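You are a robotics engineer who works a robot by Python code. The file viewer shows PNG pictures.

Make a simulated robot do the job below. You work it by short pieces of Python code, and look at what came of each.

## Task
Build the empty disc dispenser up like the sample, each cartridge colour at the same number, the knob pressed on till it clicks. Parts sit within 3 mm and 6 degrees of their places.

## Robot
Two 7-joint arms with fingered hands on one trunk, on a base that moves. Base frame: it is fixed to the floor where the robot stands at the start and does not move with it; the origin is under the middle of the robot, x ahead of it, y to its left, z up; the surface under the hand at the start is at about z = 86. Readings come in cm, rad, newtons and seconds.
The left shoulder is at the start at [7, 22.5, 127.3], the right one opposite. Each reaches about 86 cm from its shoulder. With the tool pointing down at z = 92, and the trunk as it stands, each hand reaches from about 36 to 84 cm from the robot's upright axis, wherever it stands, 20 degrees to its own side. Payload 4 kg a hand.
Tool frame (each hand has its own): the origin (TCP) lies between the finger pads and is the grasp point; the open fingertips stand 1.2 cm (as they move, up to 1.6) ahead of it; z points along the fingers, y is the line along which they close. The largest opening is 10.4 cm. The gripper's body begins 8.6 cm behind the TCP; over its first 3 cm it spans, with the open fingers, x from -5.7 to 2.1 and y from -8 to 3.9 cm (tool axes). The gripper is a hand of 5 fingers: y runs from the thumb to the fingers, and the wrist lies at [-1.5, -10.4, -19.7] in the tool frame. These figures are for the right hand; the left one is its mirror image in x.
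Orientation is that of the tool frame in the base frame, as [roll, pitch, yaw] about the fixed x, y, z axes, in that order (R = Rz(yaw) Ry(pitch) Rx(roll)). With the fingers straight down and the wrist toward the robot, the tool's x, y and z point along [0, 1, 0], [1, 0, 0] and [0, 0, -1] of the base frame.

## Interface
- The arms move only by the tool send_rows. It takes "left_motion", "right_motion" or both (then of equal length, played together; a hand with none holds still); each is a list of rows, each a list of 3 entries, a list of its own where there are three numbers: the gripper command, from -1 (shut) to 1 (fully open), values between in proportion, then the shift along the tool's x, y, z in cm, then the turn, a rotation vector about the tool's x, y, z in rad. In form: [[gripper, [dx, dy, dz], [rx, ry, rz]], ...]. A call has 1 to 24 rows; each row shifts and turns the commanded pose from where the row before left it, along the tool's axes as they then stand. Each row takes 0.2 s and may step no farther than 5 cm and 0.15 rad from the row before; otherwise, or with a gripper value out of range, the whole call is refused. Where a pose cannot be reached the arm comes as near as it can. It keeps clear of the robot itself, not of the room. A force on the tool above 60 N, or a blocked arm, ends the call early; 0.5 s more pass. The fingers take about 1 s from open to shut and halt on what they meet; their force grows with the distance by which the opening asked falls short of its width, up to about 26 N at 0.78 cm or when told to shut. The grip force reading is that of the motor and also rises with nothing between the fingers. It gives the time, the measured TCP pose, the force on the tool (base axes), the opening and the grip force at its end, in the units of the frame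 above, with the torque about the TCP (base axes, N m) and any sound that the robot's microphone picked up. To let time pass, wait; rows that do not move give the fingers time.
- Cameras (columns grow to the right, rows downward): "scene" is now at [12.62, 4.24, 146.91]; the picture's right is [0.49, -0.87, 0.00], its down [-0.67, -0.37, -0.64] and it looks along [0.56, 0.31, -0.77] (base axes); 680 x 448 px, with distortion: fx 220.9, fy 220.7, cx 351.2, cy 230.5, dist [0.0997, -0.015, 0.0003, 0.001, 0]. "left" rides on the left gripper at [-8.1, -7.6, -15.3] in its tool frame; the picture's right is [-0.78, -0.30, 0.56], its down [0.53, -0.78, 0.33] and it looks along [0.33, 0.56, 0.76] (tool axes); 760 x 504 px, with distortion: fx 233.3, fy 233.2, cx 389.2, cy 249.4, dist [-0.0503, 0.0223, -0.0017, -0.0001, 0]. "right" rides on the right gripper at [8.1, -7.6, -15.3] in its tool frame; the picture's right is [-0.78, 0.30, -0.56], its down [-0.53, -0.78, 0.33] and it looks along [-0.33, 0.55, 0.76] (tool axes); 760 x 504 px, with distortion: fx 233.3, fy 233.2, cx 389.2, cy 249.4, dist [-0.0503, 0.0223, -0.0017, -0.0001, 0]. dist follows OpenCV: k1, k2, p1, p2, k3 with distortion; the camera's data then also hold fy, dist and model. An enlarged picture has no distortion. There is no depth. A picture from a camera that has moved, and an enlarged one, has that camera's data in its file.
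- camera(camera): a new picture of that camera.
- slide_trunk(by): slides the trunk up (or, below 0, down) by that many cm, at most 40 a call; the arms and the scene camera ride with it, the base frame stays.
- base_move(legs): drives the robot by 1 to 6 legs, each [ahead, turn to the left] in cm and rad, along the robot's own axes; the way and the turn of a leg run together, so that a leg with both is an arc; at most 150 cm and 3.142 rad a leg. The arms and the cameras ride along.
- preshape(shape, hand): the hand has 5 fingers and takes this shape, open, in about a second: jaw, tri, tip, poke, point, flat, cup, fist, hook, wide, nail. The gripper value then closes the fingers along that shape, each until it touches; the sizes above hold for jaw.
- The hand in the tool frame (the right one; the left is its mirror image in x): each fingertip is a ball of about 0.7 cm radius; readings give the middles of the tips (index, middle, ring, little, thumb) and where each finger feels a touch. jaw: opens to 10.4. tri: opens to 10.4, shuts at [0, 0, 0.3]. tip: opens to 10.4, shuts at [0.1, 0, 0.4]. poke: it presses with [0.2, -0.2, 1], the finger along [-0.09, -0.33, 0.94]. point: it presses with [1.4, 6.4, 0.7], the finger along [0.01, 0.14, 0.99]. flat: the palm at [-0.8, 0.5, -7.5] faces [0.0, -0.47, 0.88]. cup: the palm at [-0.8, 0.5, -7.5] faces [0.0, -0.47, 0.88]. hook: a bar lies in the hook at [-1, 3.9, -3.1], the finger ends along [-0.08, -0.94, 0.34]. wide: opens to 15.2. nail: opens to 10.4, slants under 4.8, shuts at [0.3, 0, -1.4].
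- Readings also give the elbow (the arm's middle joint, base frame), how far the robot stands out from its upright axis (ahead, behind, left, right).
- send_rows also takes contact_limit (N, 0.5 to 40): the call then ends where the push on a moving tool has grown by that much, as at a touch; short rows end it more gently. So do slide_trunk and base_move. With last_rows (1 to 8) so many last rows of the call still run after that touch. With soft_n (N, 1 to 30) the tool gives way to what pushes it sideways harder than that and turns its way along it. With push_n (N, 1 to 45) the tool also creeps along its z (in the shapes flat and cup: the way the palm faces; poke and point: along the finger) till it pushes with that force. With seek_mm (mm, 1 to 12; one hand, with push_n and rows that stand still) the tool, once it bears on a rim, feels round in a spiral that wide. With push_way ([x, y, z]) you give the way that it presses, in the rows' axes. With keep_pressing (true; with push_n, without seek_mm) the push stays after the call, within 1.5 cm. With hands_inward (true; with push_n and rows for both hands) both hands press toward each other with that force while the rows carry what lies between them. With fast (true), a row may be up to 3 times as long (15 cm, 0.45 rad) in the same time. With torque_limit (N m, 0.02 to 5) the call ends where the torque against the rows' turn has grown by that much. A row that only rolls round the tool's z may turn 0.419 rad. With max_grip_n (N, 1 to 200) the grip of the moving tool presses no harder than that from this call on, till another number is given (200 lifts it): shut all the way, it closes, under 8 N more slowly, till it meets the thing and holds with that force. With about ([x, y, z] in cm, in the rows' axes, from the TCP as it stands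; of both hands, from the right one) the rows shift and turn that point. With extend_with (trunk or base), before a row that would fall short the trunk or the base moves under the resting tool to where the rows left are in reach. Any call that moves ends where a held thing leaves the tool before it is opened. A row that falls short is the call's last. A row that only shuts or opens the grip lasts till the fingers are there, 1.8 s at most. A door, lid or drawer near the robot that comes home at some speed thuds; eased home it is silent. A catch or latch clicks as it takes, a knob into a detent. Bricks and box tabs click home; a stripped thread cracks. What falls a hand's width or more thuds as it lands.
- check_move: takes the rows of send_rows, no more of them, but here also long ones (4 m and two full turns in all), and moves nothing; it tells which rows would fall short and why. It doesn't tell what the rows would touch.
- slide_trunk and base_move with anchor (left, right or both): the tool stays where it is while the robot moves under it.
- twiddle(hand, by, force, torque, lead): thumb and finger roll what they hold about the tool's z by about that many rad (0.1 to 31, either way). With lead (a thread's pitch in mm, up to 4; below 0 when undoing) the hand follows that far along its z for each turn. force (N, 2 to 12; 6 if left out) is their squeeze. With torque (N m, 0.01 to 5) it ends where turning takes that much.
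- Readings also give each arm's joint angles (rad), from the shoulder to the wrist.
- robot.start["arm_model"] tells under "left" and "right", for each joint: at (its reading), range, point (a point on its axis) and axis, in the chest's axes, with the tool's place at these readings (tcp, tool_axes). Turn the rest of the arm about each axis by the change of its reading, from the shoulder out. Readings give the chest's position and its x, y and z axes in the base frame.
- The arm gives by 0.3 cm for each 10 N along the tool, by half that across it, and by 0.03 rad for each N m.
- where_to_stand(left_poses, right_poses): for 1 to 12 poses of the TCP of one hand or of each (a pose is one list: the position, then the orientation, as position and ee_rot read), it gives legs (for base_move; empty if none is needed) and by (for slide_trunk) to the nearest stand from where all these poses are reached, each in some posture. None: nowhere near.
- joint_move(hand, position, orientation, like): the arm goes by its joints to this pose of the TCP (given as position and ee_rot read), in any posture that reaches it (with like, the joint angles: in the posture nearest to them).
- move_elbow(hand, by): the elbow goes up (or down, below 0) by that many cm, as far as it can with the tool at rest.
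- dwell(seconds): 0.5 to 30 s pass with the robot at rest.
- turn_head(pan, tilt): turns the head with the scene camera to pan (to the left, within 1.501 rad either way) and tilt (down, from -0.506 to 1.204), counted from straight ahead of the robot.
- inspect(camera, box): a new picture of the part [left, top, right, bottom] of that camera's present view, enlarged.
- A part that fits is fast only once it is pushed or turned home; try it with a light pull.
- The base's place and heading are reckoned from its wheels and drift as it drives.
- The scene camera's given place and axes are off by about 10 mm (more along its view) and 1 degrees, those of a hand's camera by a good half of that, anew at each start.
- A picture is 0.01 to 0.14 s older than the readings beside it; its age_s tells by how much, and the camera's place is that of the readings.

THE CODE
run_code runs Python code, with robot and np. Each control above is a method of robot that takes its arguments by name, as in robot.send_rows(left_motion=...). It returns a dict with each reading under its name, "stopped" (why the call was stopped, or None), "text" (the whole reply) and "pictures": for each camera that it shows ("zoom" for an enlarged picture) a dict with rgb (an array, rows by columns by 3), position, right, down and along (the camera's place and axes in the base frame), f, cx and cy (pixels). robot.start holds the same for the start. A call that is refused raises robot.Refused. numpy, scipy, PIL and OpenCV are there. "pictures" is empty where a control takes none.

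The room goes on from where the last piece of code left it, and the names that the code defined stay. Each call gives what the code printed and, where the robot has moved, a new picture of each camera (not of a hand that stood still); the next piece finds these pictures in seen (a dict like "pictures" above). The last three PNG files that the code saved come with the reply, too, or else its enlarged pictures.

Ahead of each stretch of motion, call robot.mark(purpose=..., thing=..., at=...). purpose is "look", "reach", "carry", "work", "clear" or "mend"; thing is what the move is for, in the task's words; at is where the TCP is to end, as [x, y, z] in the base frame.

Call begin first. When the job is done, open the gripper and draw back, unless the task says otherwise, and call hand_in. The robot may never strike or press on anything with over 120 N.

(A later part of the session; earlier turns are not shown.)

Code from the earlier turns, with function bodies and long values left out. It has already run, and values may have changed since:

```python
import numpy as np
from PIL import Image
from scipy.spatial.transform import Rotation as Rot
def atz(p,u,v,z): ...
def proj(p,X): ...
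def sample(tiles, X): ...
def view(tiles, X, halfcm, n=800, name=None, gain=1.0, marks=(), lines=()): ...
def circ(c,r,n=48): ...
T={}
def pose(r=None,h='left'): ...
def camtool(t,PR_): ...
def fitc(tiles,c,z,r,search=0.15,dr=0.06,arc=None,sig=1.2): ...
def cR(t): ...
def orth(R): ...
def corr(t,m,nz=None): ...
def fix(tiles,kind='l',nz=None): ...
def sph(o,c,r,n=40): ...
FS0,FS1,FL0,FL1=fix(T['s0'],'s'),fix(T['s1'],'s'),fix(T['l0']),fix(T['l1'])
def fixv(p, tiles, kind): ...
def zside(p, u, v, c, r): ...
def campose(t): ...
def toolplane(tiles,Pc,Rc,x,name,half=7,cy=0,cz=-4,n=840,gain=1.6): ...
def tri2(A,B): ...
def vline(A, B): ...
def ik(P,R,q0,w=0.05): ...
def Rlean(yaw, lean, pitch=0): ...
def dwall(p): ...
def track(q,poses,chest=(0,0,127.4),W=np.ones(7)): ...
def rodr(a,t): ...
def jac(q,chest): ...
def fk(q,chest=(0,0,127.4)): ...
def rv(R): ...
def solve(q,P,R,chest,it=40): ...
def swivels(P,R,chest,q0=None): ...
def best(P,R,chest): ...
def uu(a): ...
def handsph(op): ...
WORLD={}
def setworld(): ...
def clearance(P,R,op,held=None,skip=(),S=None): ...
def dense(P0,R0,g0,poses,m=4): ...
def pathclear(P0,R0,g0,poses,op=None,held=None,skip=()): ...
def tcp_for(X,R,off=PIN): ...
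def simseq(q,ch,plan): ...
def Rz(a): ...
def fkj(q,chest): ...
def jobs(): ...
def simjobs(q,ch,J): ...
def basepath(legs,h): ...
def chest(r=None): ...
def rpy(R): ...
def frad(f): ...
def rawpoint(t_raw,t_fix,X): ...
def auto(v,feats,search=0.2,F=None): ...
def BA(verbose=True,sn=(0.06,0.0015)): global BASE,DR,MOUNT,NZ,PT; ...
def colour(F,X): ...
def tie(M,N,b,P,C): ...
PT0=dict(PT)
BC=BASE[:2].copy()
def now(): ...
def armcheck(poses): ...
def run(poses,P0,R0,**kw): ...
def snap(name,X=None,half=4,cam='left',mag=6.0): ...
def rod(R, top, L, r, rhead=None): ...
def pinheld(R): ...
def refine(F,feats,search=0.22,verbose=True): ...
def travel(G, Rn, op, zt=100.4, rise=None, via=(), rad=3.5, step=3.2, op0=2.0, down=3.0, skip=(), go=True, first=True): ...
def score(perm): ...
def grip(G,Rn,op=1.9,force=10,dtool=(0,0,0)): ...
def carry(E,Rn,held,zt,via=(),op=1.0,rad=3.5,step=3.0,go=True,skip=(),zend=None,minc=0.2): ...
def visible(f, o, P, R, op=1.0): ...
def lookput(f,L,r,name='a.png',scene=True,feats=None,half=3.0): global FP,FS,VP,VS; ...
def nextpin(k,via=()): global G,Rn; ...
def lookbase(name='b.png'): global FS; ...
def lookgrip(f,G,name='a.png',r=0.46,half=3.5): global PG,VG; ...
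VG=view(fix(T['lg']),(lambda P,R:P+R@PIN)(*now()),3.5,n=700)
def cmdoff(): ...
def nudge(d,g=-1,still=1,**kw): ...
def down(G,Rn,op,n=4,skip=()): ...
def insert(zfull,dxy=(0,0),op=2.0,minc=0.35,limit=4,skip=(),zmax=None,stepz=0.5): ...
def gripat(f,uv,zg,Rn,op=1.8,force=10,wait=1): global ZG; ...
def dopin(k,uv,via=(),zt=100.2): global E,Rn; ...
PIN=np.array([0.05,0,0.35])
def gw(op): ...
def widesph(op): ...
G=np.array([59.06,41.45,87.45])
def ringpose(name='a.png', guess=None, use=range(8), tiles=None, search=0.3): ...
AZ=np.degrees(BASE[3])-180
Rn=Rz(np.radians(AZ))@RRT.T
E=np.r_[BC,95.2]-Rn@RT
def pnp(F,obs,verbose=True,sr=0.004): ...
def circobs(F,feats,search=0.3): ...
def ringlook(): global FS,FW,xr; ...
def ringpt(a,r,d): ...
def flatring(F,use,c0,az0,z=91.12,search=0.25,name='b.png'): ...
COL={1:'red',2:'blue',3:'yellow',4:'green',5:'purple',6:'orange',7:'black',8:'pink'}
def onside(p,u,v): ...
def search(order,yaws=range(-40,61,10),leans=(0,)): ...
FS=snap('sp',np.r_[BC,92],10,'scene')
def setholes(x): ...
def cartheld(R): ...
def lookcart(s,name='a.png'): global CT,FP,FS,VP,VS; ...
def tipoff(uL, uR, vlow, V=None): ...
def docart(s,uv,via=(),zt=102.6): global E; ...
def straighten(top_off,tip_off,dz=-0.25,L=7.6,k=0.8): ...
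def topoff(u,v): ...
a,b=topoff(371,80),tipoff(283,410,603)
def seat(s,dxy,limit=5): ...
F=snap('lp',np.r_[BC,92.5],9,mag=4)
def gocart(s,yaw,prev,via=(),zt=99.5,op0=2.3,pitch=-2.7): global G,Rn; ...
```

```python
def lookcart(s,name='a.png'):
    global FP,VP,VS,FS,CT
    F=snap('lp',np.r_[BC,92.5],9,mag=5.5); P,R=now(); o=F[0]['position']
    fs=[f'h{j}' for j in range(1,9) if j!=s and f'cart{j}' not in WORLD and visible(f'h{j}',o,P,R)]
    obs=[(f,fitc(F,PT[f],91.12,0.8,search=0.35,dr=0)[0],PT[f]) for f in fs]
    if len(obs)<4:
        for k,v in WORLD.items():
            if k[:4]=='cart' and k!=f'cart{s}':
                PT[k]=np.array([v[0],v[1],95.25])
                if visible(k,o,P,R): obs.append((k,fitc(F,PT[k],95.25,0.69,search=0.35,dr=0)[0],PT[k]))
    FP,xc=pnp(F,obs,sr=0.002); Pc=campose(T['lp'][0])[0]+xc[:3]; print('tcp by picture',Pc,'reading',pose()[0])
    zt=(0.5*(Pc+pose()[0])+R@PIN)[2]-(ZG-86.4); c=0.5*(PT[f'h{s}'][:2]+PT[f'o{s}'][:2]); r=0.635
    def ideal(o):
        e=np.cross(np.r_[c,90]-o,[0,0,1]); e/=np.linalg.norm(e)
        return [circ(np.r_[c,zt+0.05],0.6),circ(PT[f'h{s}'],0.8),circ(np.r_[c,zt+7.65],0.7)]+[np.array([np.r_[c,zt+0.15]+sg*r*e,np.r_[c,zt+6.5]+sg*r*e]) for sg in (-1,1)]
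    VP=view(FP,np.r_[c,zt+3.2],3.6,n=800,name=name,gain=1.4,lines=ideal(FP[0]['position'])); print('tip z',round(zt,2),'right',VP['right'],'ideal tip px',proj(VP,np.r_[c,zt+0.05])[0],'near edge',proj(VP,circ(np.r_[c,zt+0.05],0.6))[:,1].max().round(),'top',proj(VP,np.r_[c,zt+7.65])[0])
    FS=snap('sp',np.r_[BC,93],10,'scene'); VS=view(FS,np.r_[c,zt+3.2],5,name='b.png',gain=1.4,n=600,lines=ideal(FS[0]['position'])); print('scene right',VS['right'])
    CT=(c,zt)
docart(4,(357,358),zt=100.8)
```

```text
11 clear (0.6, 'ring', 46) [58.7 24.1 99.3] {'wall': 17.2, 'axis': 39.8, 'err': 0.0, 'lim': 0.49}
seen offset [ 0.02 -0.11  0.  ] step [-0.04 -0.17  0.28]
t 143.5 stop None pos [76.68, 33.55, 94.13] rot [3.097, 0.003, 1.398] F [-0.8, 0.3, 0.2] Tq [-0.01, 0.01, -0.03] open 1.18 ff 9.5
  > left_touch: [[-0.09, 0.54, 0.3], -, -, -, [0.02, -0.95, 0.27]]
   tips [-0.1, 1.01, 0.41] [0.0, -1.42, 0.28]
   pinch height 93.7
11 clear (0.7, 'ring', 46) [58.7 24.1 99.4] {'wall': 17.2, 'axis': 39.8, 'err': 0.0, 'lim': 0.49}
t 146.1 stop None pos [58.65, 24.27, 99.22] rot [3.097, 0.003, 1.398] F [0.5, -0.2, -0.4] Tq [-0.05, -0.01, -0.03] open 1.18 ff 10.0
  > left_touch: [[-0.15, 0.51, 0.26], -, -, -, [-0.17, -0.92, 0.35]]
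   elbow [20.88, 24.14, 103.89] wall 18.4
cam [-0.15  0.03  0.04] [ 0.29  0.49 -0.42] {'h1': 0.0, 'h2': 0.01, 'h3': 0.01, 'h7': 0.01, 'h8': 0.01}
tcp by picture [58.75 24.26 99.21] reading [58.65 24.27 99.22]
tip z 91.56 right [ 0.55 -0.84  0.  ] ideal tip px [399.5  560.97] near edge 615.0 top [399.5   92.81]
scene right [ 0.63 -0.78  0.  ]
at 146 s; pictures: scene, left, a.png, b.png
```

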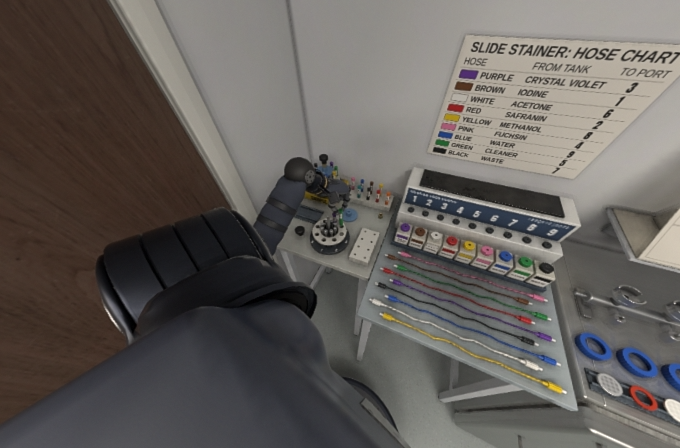

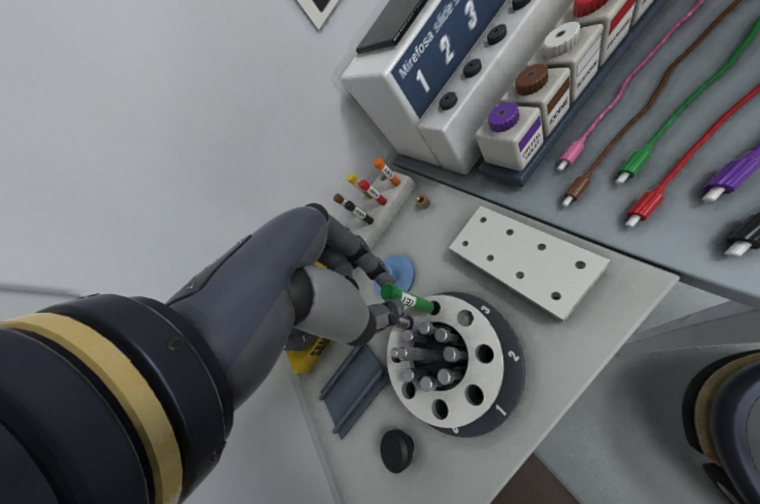

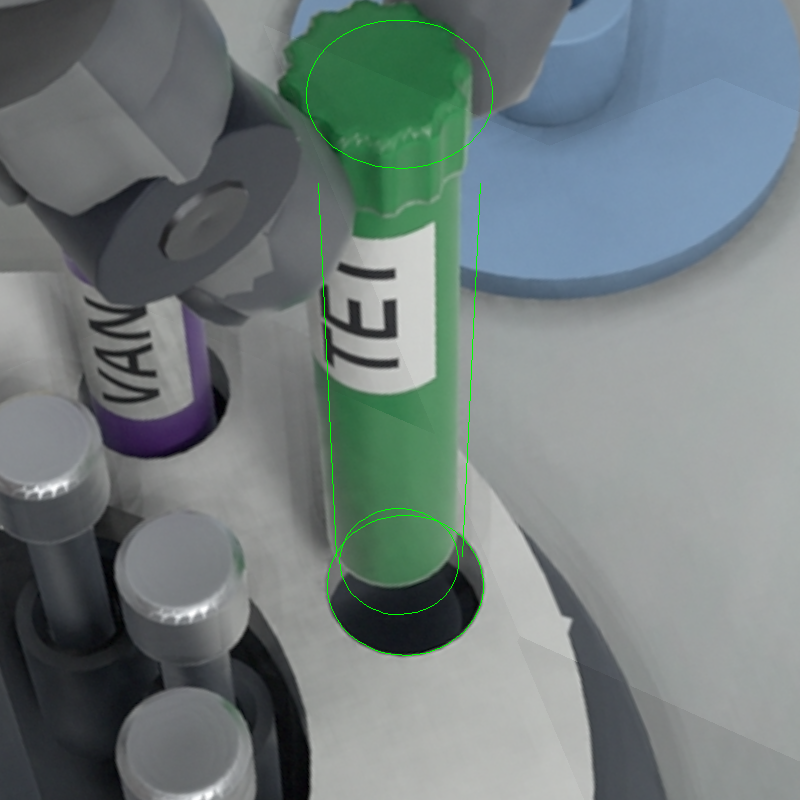

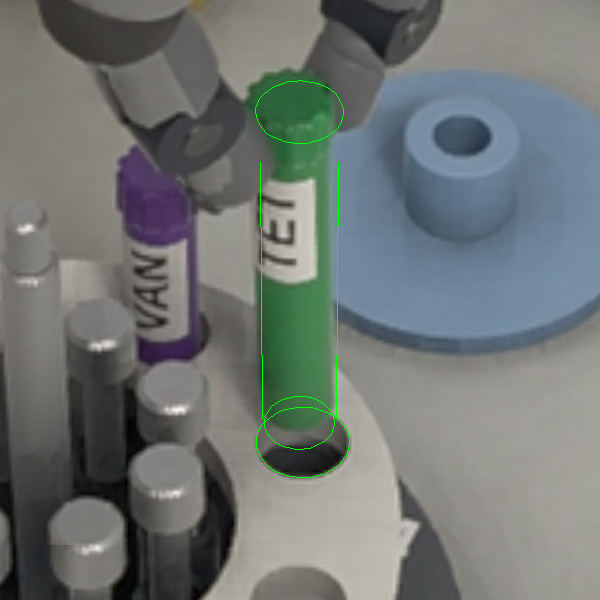

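```python
r=seat(4,(-0.16,-0.17))
if r['stopped'] is None: gocart(3,-15,4)
```

```text
down to 95.37 (0.57, 'stub', 12)
t 148.5 stop None pos [58.31, 24.02, 95.27] rot [3.093, -0.003, 1.4] F [0.6, 0.7, 0.1] Tq [-0.02, -0.05, 0.01] open 1.0 ff 10.3
  > left_touch: [[-0.11, 0.53, 0.37], -, -, -, [-0.11, -0.86, 0.34]]
   elbow [18.75, 22.65, 102.75] wall 19.3
13 clear (0.46, 'yellow', 8) [84.1 23.3 94.3] {'wall': 18.3, 'axis': 37.5, 'err': 0.0, 'lim': 0.51}
t 152.5 stop None pos [84.0, 23.43, 94.06] rot [3.094, 0.004, 1.304] F [0.1, -1.6, -0.7] Tq [-0.01, -0.02, -0.04] open 2.38 ff 0.0
   elbow [43.46, 19.91, 113.49] wall 28.2
at [84.21 23.2  93.93] [84.   23.43 94.06] want [84.07 23.27 93.95] diff(tool) [ 0.03 -0.15 -0.02] rot [ 3.24  2.22 -6.15]
expected at px [347.35 336.05]
at 152 s; pictures: scene, left, a.png, b.png
```

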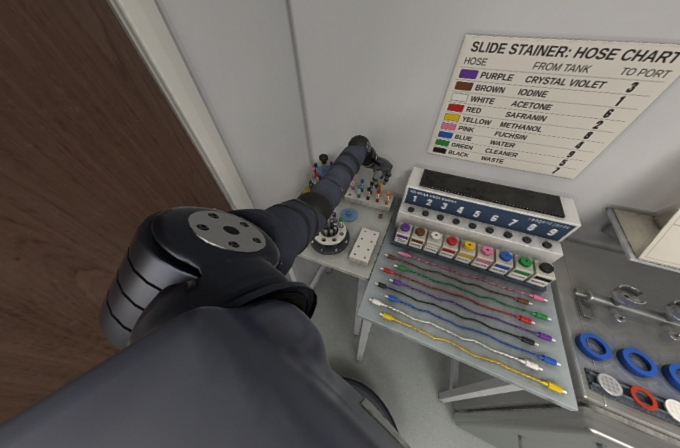

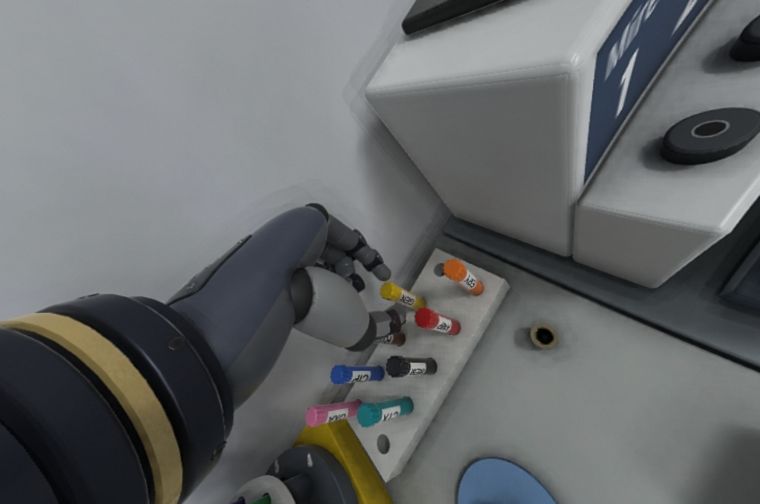

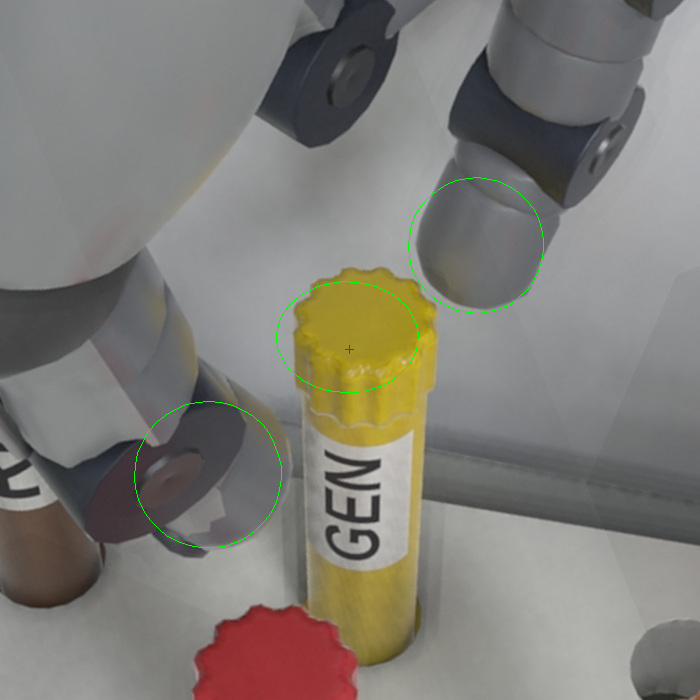

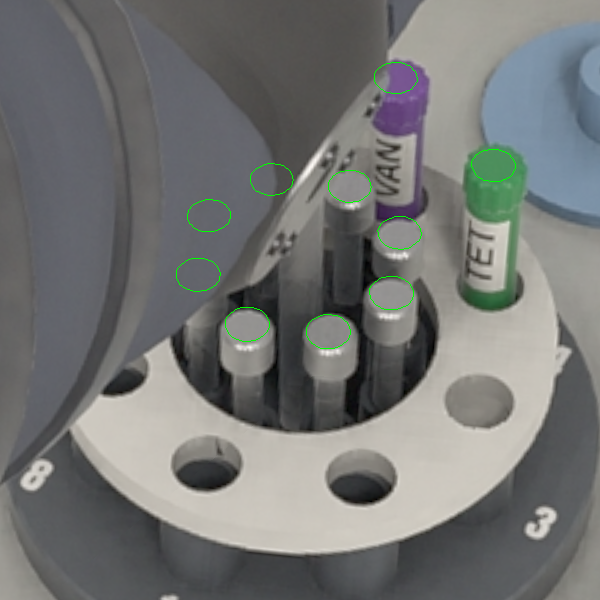

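```python
docart(3,(365,321),zt=103.2,via=[(64,20.5,103.2)])
```

```text
16 clear (0.6, 'ring', 46) [56.  21.9 99.3] {'wall': 17.3, 'axis': 38.2, 'err': 0.01, 'lim': 0.37}
seen offset [0.28 0.01 0.  ] step [0.11 0.11 0.09]
t 154.4 stop None pos [84.22, 23.42, 93.94] rot [3.102, -0.003, 1.311] F [0.0, -0.6, 0.4] Tq [-0.01, 0.03, 0.01] open 1.19 ff 9.9
  > left_touch: [[-0.21, 0.66, 0.3], -, -, -, [-0.06, -0.86, 0.25]]
   tips [-0.13, 1.07, 0.44] [0.02, -1.31, 0.21]
   pinch height 93.58
16 clear (0.58, 'ring', 46) [56.  21.9 99.3] {'wall': 17.3, 'axis': 38.2, 'err': 0.01, 'lim': 0.37}
t 158.0 stop None pos [56.14, 22.11, 99.45] rot [3.094, 0.003, 1.312] F [-0.4, 0.0, 0.0] Tq [0.03, 0.0, 0.06] open 1.13 ff 10.1
  > left_touch: [[-0.19, 0.58, 0.28], -, -, -, [-0.26, -0.78, 0.32]]
   elbow [18.6, 23.15, 103.0] wall 18.7
cam [-0.03  0.26  0.09] [ 0.82  0.06 -0.13] {'h1': 0.01, 'h2': 0.01, 'h7': 0.01, 'h8': 0.01}
tcp by picture [56.03 22.21 99.37] reading [56.14 22.11 99.45]
tip z 91.88 right [ 0.46 -0.89  0.  ] ideal tip px [399.5  561.13] near edge 615.0 top [399.5   91.81]
scene right [ 0.63 -0.77  0.  ]
at 158 s; pictures: scene, left, a.png, b.png
```

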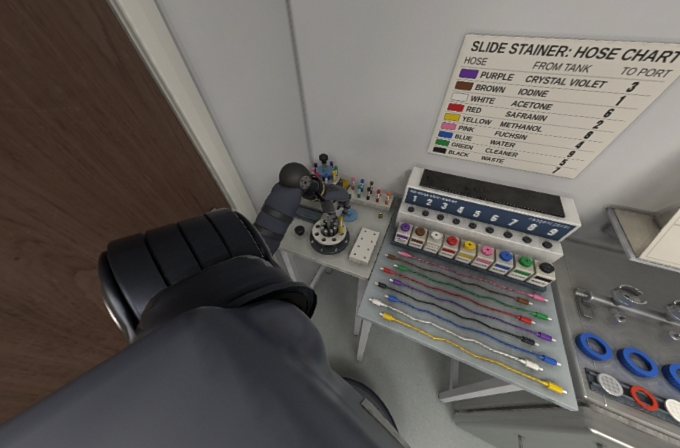

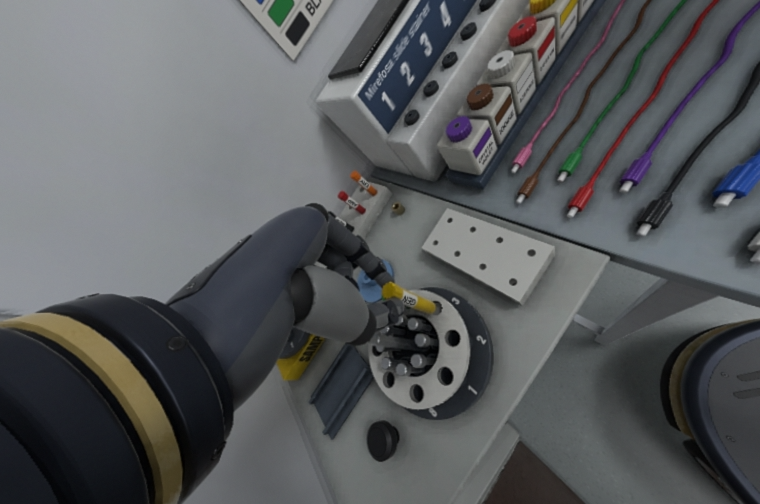

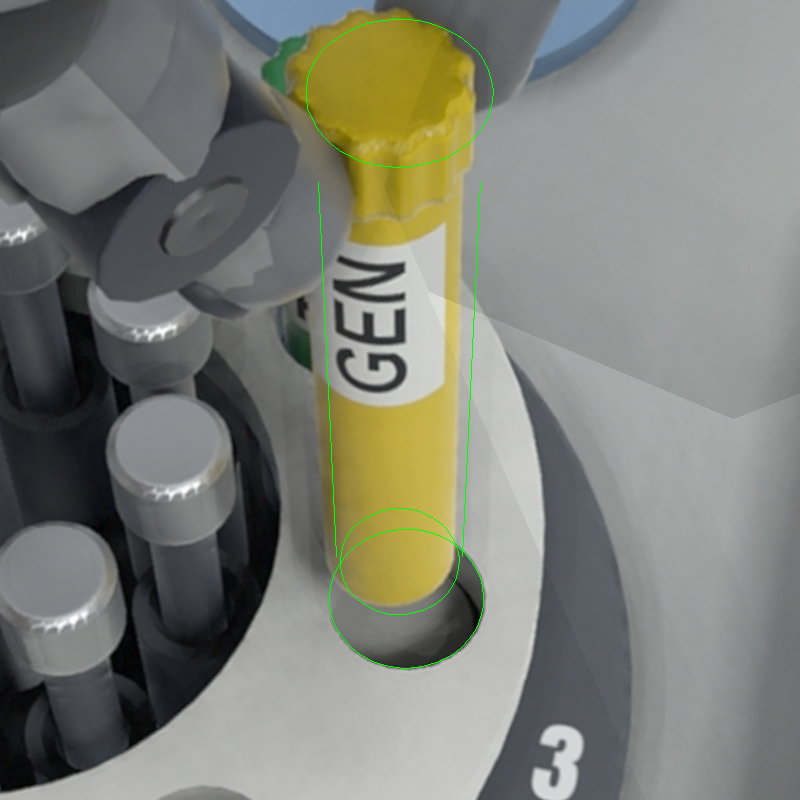

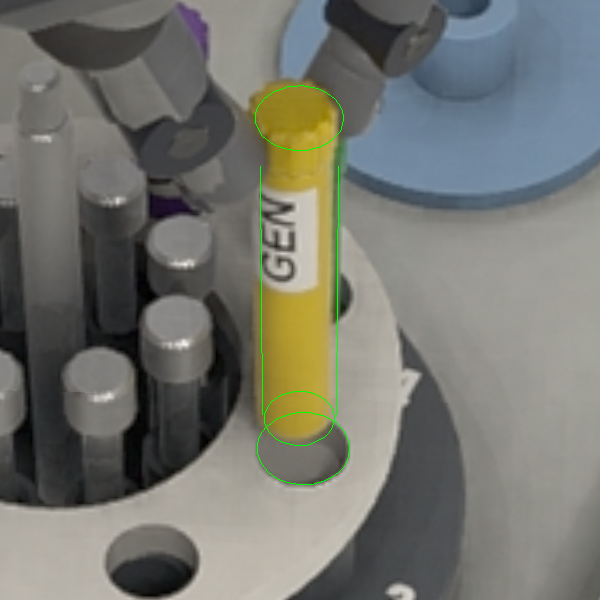

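```python
r=seat(3,(-0.03,-0.11),limit=3)
F=snap('lp',np.r_[BC,92.5],9,mag=4); view(F,np.r_[PT['h3'][:2],92.0],5,name='a.png',gain=1.4,n=700);
```

```text
down to 95.25 (1.19, 'pin3', 8)
t 159.8 stop stopped in row 7 (left hand): the force on the tool changed by as much as was asked; the commanded pose now lies on the row's line, as far along as the tool got pos [56.02, 21.76, 97.89] rot [3.094, 0.003, 1.312] F [-0.4, 0.4, 0.3] Tq [-0.01, 0.01, 0.0] open 1.14 ff 10.5
  > left_touch: [[-0.21, 0.63, 0.29], -, -, -, [-0.21, -0.78, 0.29]]
  > stopped in row 7 (left hand): the force on the tool changed by as much as was asked; the commanded pose now lies on the row's line, as far along as the tool got
   elbow [18.31, 22.79, 102.54] wall 19.0
at 160 s; pictures: scene, left, a.png
```

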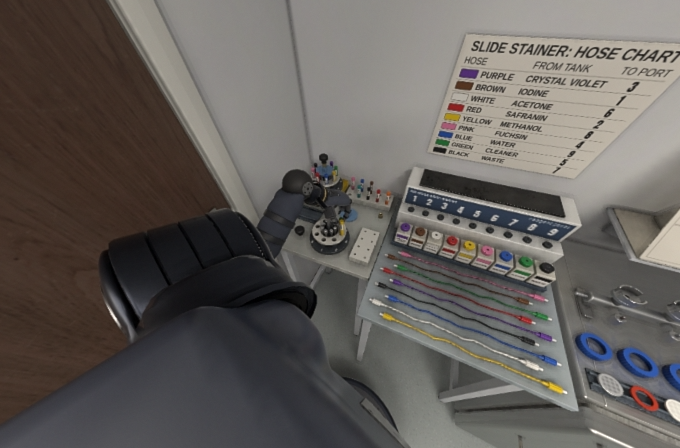

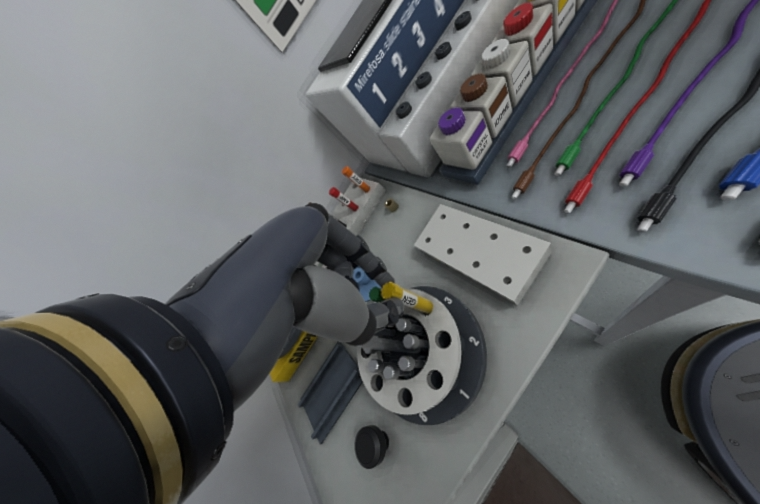

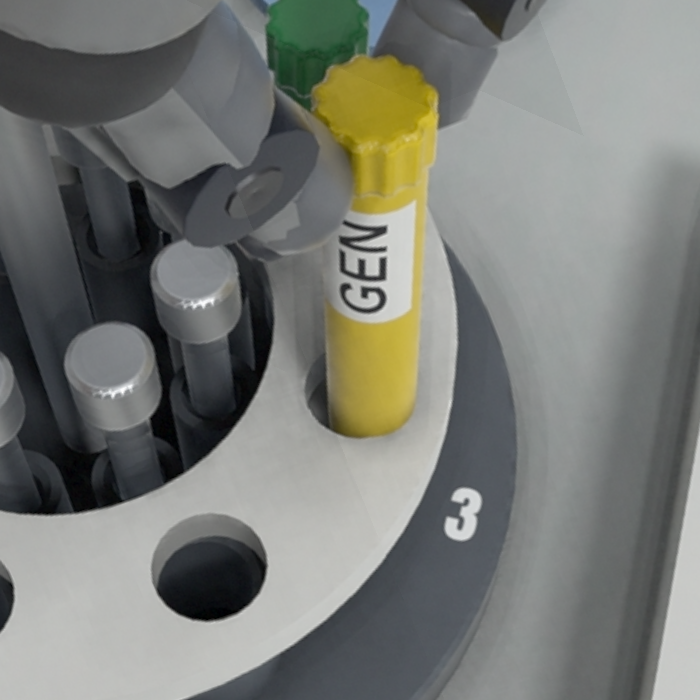

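```python
lookcart(3); print(cmdoff()); xf=flatring(FS,[4,5,3,2],BC+[0.03,-0.14],AZ+0.4,name=None)
```

```text
cam [0.   0.16 0.13] [ 0.76 -0.08 -0.22] {'h1': 0.01, 'h2': 0.01, 'h7': 0.01, 'h8': 0.01}
tcp by picture [56.06 21.83 97.69] reading [56.02 21.76 97.89]
tip z 90.26 right [ 0.49 -0.87  0.  ] ideal tip px [399.5  563.31] near edge 617.0 top [399.5   88.24]
scene right [ 0.63 -0.77  0.  ]
[-0.07  0.1  -0.17]
off [-0.02 -0.11] turn 0.52 {4: [-0.01, -0.15], 5: [0.02, -0.14], 3: [-0.04, -0.14], 2: [-0.06, -0.11]}
at 160 s; pictures: scene, a.png, b.png
```

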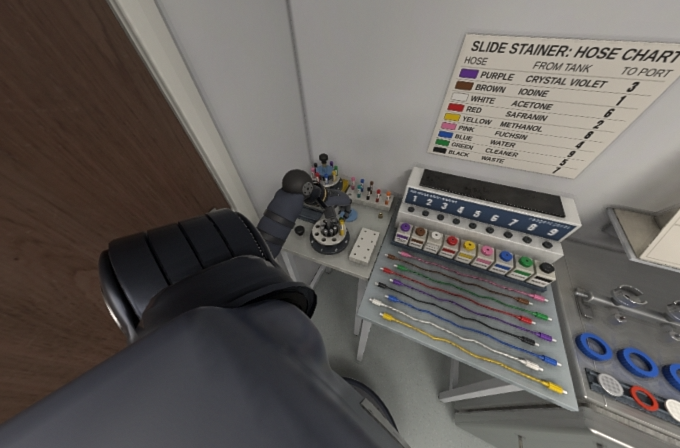

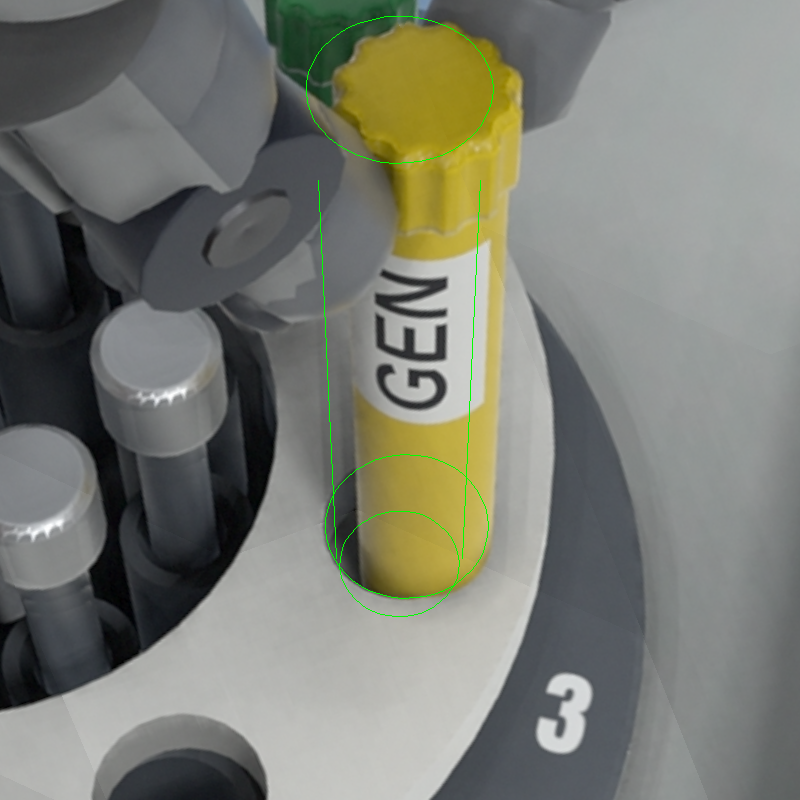

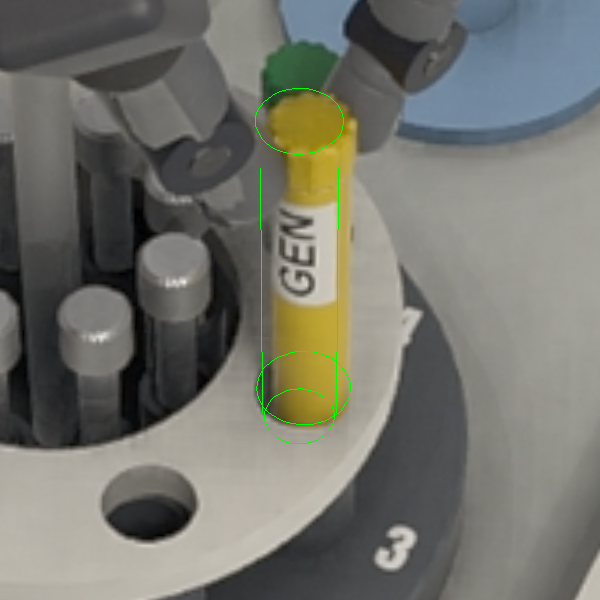

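```python
robot.mark(purpose='mend',thing='yellow cartridge',at=[55.95,22.05,95.25])
P,R=now(); d=np.array([-0.09,0.22,0]); z=ZG+0.35+1.2+0.12
ps=[(P+d*0.5+[0,0,0.15],R,-1),(P+d+[0,0,0.12],R,-1),(P+d,R,-1)]+[(np.r_[(P+d)[:2],zz],R,-1) for zz in np.linspace(P[2]-0.25,z,6)]
r=run(ps,P,R,contact_limit=3.5)
F=snap('lp',np.r_[BC,92.5],9,mag=4); view(F,np.r_[PT['h3'][:2],92.0],5,name='a.png',gain=1.4,n=700);
```

```text
t 162.1 stop None pos [55.99, 21.99, 95.27] rot [3.094, 0.001, 1.312] F [-0.2, -0.4, -0.8] Tq [-0.02, -0.03, 0.0] open 1.14 ff 9.7
  > left_touch: [[-0.21, 0.6, 0.33], -, -, -, [-0.24, -0.82, 0.26]]
   elbow [17.28, 21.73, 102.52] wall 19.8
at 162 s; pictures: scene, left, a.png
```

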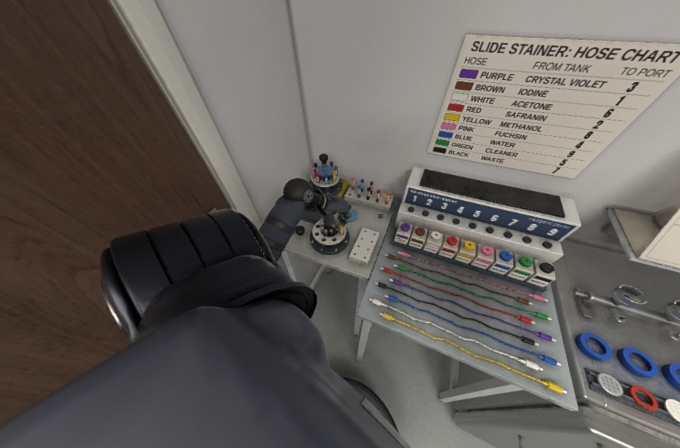

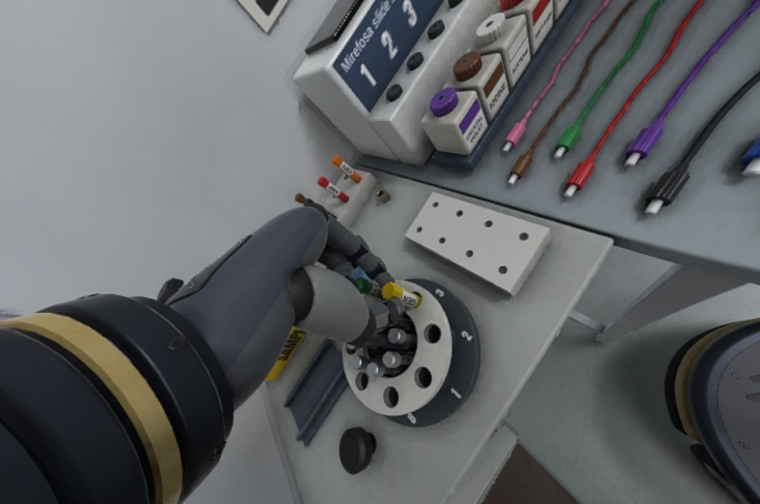

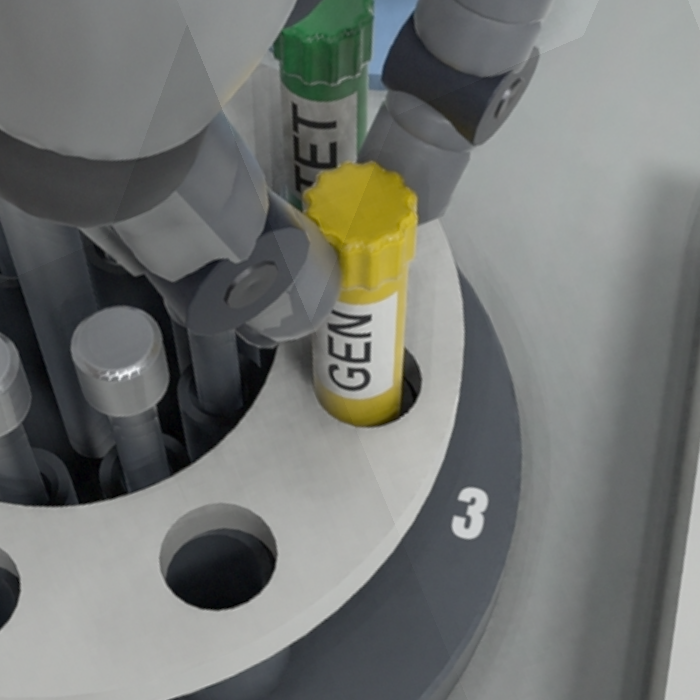

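```python
setholes(np.r_[BC+[-0.02,-0.11],AZ+0.5])
gocart(6,0,3)
print(VG['rgb'][325:345,340:360].reshape(-1,3).mean(0))
```

```text
13 clear (0.46, 'orange', 8) [81.4 18.3 94.3] {'wall': 19.1, 'axis': 35.9, 'err': 0.01, 'lim': 0.42}
t 165.9 stop None pos [81.26, 18.03, 93.93] rot [3.094, -0.006, 1.563] F [0.1, 0.3, 0.5] Tq [0.03, -0.02, -0.02] open 2.53 ff 0.1
   elbow [39.47, 16.98, 107.8] wall 30.0
at [81.17 17.96 93.82] [81.26 18.03 93.93] want [81.39 18.25 93.95] diff(tool) [ 0.3   0.22 -0.12] rot [ 1.97 -4.21 -6.19]
expected at px [354.41 292.55]
[162.52  97.99  42.21]
at 166 s; pictures: scene, left, a.png, b.png
```

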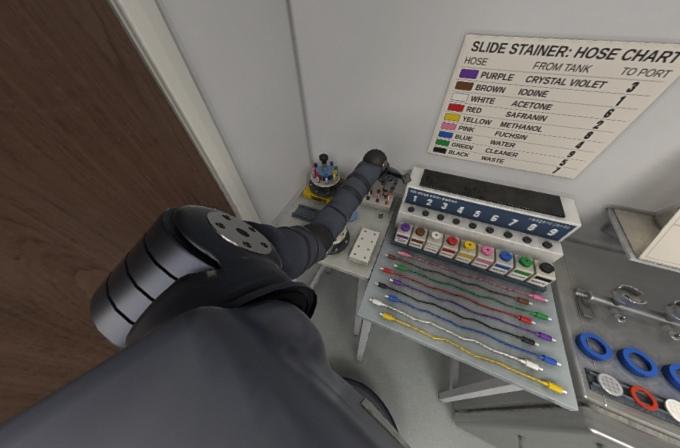

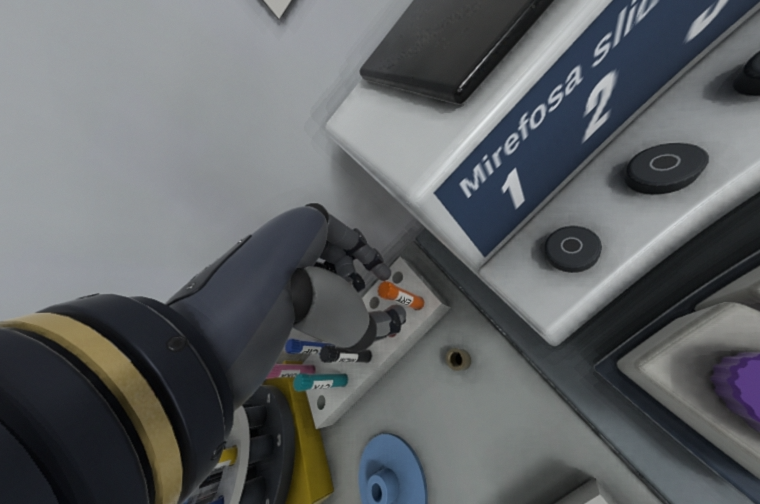

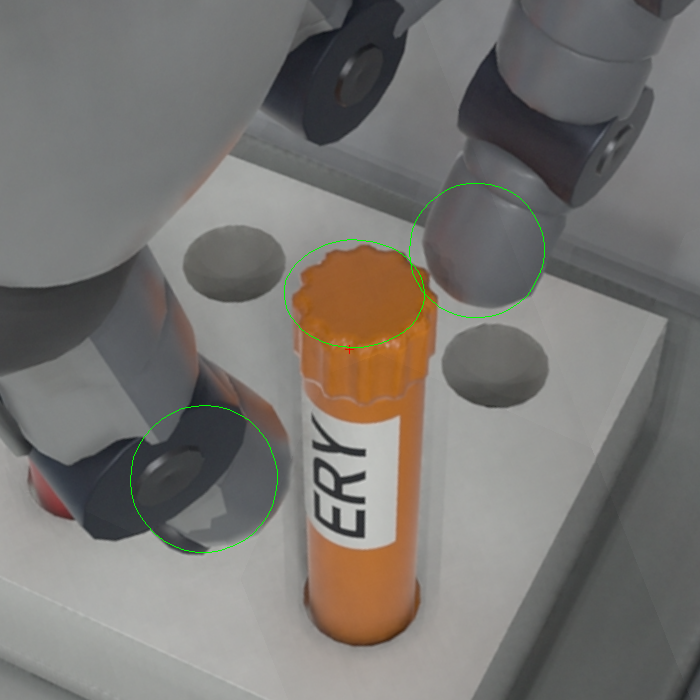

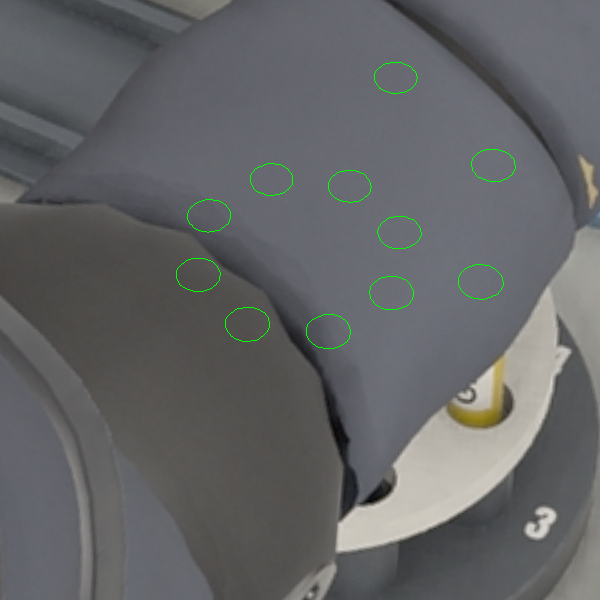

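```python
b_=view(T['l1'],(77,45,94),10,n=900); c6=b_['rgb'][243:251,412:436].reshape(-1,3).mean(0); print('sample 6',c6,'orange',colour(FL1,PT0['orange']),'brown',colour(FL1,PT0['brown']))
assert c6[0]/c6[2]>3
def docart(s,uv,via=(),zt=102.6):
    global E
    c=COL[s]; WORLD.pop(c,None); aim=0.3*PT[f'h{s}'][:2]+0.7*PT[f'o{s}'][:2]
    E=tcp_for(np.r_[aim,98.9],Rn)
    P,R=now(); ps=carry(E,Rn,cartheld(Rn),zt,via,go=False,step=3.4); assert pathclear(P,R,-1,ps,op=1.3,held=cartheld(Rn))[0]>0.3
    r=gripat(c,uv,93.58,Rn,op=2.1,force=10); assert r['left_opening']>0.7 and r['left_finger_force']>3.5
    E[2]+=ZG-93.6
    robot.mark(purpose='carry',thing=c+' cartridge',at=(E-[0,0,3.9]).tolist())
    carry(E,Rn,cartheld(Rn),zt,via,op=1.3,step=3.4); lookcart(s)
docart(6,(365,299),zt=101.0,via=[(73,19.5,101),(61.5,31.2,101)])
```

```text
sample 6 [131.17  81.25  60.6 ] orange [168.  89.  41.] brown [84. 61. 49.]
Traceback (most recent call last):
  File "code94", line 3, in <module>
    assert c6[0]/c6[2]>3
           ^^^^^^^^^^^^^
AssertionError
at 166 s; pictures: none, as the robot has not moved
```

```python
SC=np.array([74.52,44.3]); out=[]
for nm,F,pts,sc in [('l1',FL1,PT0,SC),('s1',FS1,PT0,SC),('l2',fix(T['l2']),PT,SC+[-0.15,0.18])]:
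    print(nm)
    for s,c in list(COL.items())+[(6,'brown')]:
        X=np.r_[sc+4.6*uu(182.6+45*(s-1)),98.2 if nm!='l2' else 98.1]; o=F[0]['position']
        def side(X):
            d=(o-X)[:2]; d/=np.linalg.norm(d); e=np.array([d[1],-d[0]]); 
            return sample(F,np.array([np.r_[X[:2]+0.68*(d*np.cos(a)+e*np.sin(a)),X[2]-h] for a in np.linspace(-.5,.5,9) for h in (0.3,0.5,0.7)]))
        print('  ',s,c,'sample top',colour(F,X),'side',np.median(side(X),0).round(),'| rack top',colour(F,pts[c]),'side',np.median(side(pts[c]),0).round())
X=np.r_[SC+4.6*uu(47.6),97.5]
I=Image.new('RGB',(1200,800))
for i,(F,Y) in enumerate([(FL1,X),(FL1,PT0['orange']-[0,0,.7]),(FL1,PT0['brown']-[0,0,.7]),(FS1,X),(fix(T['s0'],'s'),PT0['orange']-[0,0,.7]),(FS1,PT0['brown']-[0,0,.7])]):
    I.paste(view(F,Y,2.2,n=400)['I'],((i%3)*400,(i//3)*400))
I.save('a.png')
```

```text
l1
   1 red sample top [138.  58.  61.] side [125.  32.  36.] | rack top [139.  46.  48.] side [126.  30.  33.]
   2 blue sample top [ 52.  77. 142.] side [ 35.  66. 136.] | rack top [ 52.  80. 151.] side [ 33.  64. 130.]
   3 yellow sample top [168. 146.  50.] side [167. 143.  25.] | rack top [169. 147.  42.] side [153. 126.  15.]
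   4 green sample top [ 60. 112.  74.] side [ 37. 102.  55.] | rack top [ 48. 106.  63.] side [30. 92. 47.]
   5 purple sample top [ 90.  69. 126.] side [57. 36. 90.] | rack top [ 80.  55. 115.] side [62. 35. 90.]
   6 orange sample top [129.  80.  60.] side [79. 41. 20.] | rack top [168.  89.  41.] side [160.  78.  19.]
   7 black sample top [59. 62. 65.] side [22. 24. 30.] | rack top [47. 49. 52.] side [33. 34. 36.]
   8 pink sample top [167. 102. 132.] side [127.  65.  89.] | rack top [175. 102. 134.] side [156.  87. 115.]
   6 brown sample top [130.  81.  60.] side [79. 41. 20.] | rack top [84. 61. 49.] side [68. 44. 28.]
s1
   1 red sample top [131.  38.  37.] side [128.  32.  32.] | rack top [140.  41.  41.] side [60. 60. 66.]
   2 blue sample top [ 37.  63. 123.] side [ 35.  62. 120.] | rack top [ 43.  68. 127.] side [31. 53. 99.]
   3 yellow sample top [163. 135.  30.] side [155. 127.  23.] | rack top [172. 142.  32.] side [138. 109.  16.]
   4 green sample top [41. 93. 50.] side [31. 82. 40.] | rack top [41. 97. 52.] side [33. 88. 42.]
   5 purple sample top [74. 46. 99.] side [45. 26. 66.] | rack top [ 78.  50. 104.] side [65. 35. 82.]
   6 orange sample top [107.  58.  32.] side [64. 32. 15.] | rack top [56. 57. 64.] side [60. 61. 69.]
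   7 black sample top [39. 39. 39.] side [23. 21. 24.] | rack top [41. 40. 40.] side [53. 52. 53.]
   8 pink sample top [161.  88. 112.] side [153.  80. 102.] | rack top [163.  89. 113.] side [136.  72.  90.]
   6 brown sample top [106.  58.  33.] side [64. 32. 15.] | rack top [83. 55. 39.] side [63. 40. 24.]
l2
   1 red sample top [150.  48.  50.] side [122.  32.  36.] | rack top [136.  45.  47.] side [126.  30.  31.]
   2 blue sample top [ 51.  80. 153.] side [ 36.  68. 141.] | rack top [ 54.  83. 157.] side [ 35.  66. 134.]
   3 yellow sample top [182. 157.  43.] side [171. 146.  25.] | rack top [171. 148.  42.] side [152. 125.  15.]
   4 green sample top [ 54. 118.  71.] side [ 37. 100.  53.] | rack top [ 50. 111.  66.] side [ 34. 102.  53.]
   5 purple sample top [ 86.  57. 126.] side [61. 45. 81.] | rack top [ 78.  54. 112.] side [61. 34. 88.]
   6 orange sample top [117.  62.  29.] side [85. 44. 21.] | rack top [162.  85.  40.] side [154.  75.  18.]
   7 black sample top [32. 34. 38.] side [20. 21. 26.] | rack top [48. 50. 53.] side [29. 29. 30.]
   8 pink sample top [162.  91. 124.] side [141.  62.  75.] | rack top [184. 109. 142.] side [166.  92. 124.]
   6 brown sample top [120.  64.  30.] side [85. 44. 21.] | rack top [94. 68. 55.] side [78. 51. 33.]
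at 166 s; pictures: a.png
```

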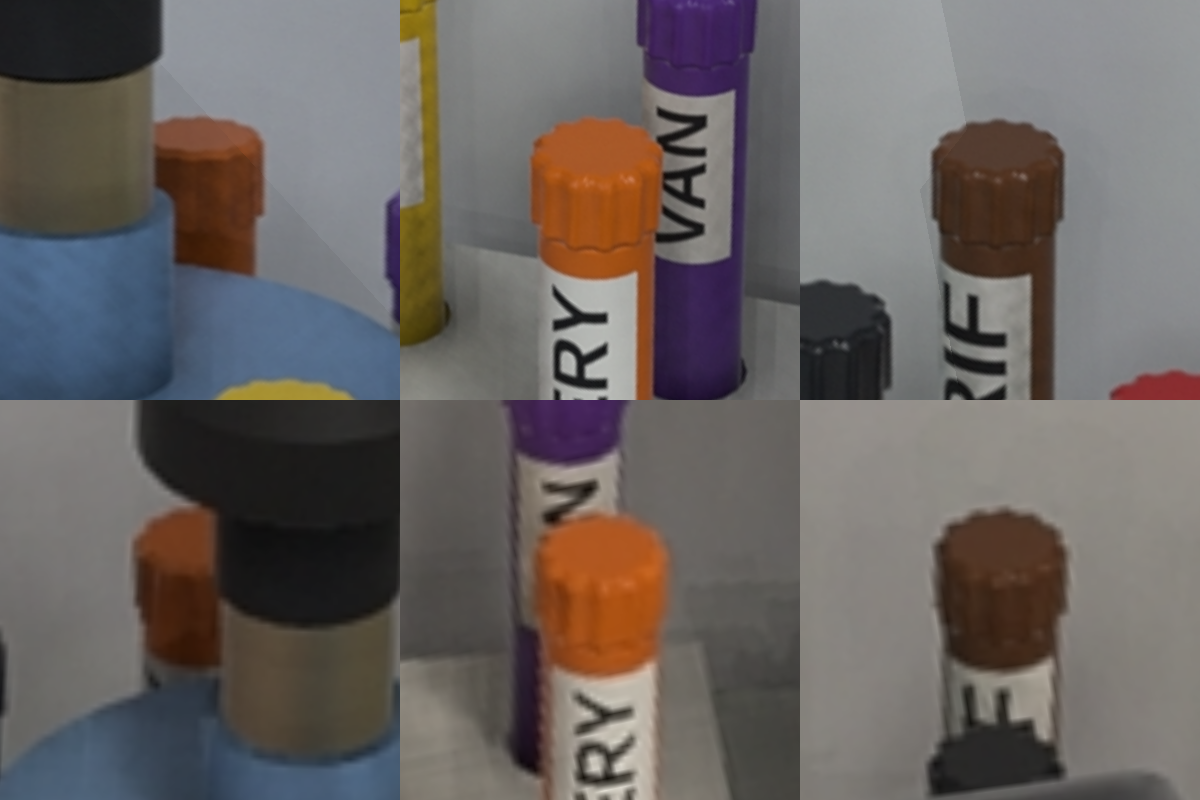

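```python
def docart(s,uv,via=(),zt=102.6):
    global E
    c=COL[s]; WORLD.pop(c,None); aim=0.3*PT[f'h{s}'][:2]+0.7*PT[f'o{s}'][:2]
    E=tcp_for(np.r_[aim,98.9],Rn)
    P,R=now(); ps=carry(E,Rn,cartheld(Rn),zt,via,go=False,step=3.4); assert pathclear(P,R,-1,ps,op=1.3,held=cartheld(Rn))[0]>0.3
    r=gripat(c,uv,93.58,Rn,op=2.1,force=10); assert r['left_opening']>0.7 and r['left_finger_force']>3.5
    E[2]+=ZG-93.6
    robot.mark(purpose='carry',thing=c+' cartridge',at=(E-[0,0,3.9]).tolist())
    carry(E,Rn,cartheld(Rn),zt,via,op=1.3,step=3.4); lookcart(s)
docart(6,(365,299),zt=101.0,via=[(73,19.5,101),(61.5,31.2,101)])
```

```text
14 clear (0.55, 'ring', 46) [57.  30.4 99.2] {'wall': 17.7, 'axis': 38.8, 'err': 0.0, 'lim': 0.52}
seen offset [ 0.02 -0.06  0.  ] step [ 0.24  0.24 -0.03]
t 167.8 stop None pos [81.4, 18.3, 94.09] rot [3.096, 0.007, 1.572] F [0.4, -0.3, -0.2] Tq [-0.03, 0.0, 0.01] open 0.97 ff 10.2
  > left_touch: [[-0.07, 0.74, 0.31], -, -, -, [-0.05, -0.62, 0.29]]
   tips [-0.13, 1.17, 0.41] [-0.03, -1.33, 0.27]
   pinch height 93.74
14 clear (0.69, 'ring', 46) [57.  30.4 99.4] {'wall': 17.7, 'axis': 38.8, 'err': 0.0, 'lim': 0.52}
t 171.1 stop None pos [57.35, 30.54, 99.4] rot [3.095, -0.001, 1.573] F [0.0, -0.4, -0.5] Tq [0.0, 0.04, -0.02] open 0.96 ff 9.3
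  > left_touch: [[-0.07, 0.7, 0.38], -, -, -, [-0.07, -0.67, 0.3]]
   elbow [20.37, 23.79, 103.28] wall 18.6
cam [-0.08  0.07 -0.  ] [ 0.24  0.29 -0.01] {'h1': 0.01, 'h2': 0.0, 'h7': 0.0, 'h8': 0.0}
tcp by picture [57.3  30.59 99.33] reading [57.35 30.54 99.4 ]
tip z 91.68 right [ 0.69 -0.72  0.  ] ideal tip px [399.5 559.2] near edge 613.0 top [399.5  95.3]
scene right [ 0.71 -0.7   0.  ]
at 171 s; pictures: scene, left, a.png, b.png
```

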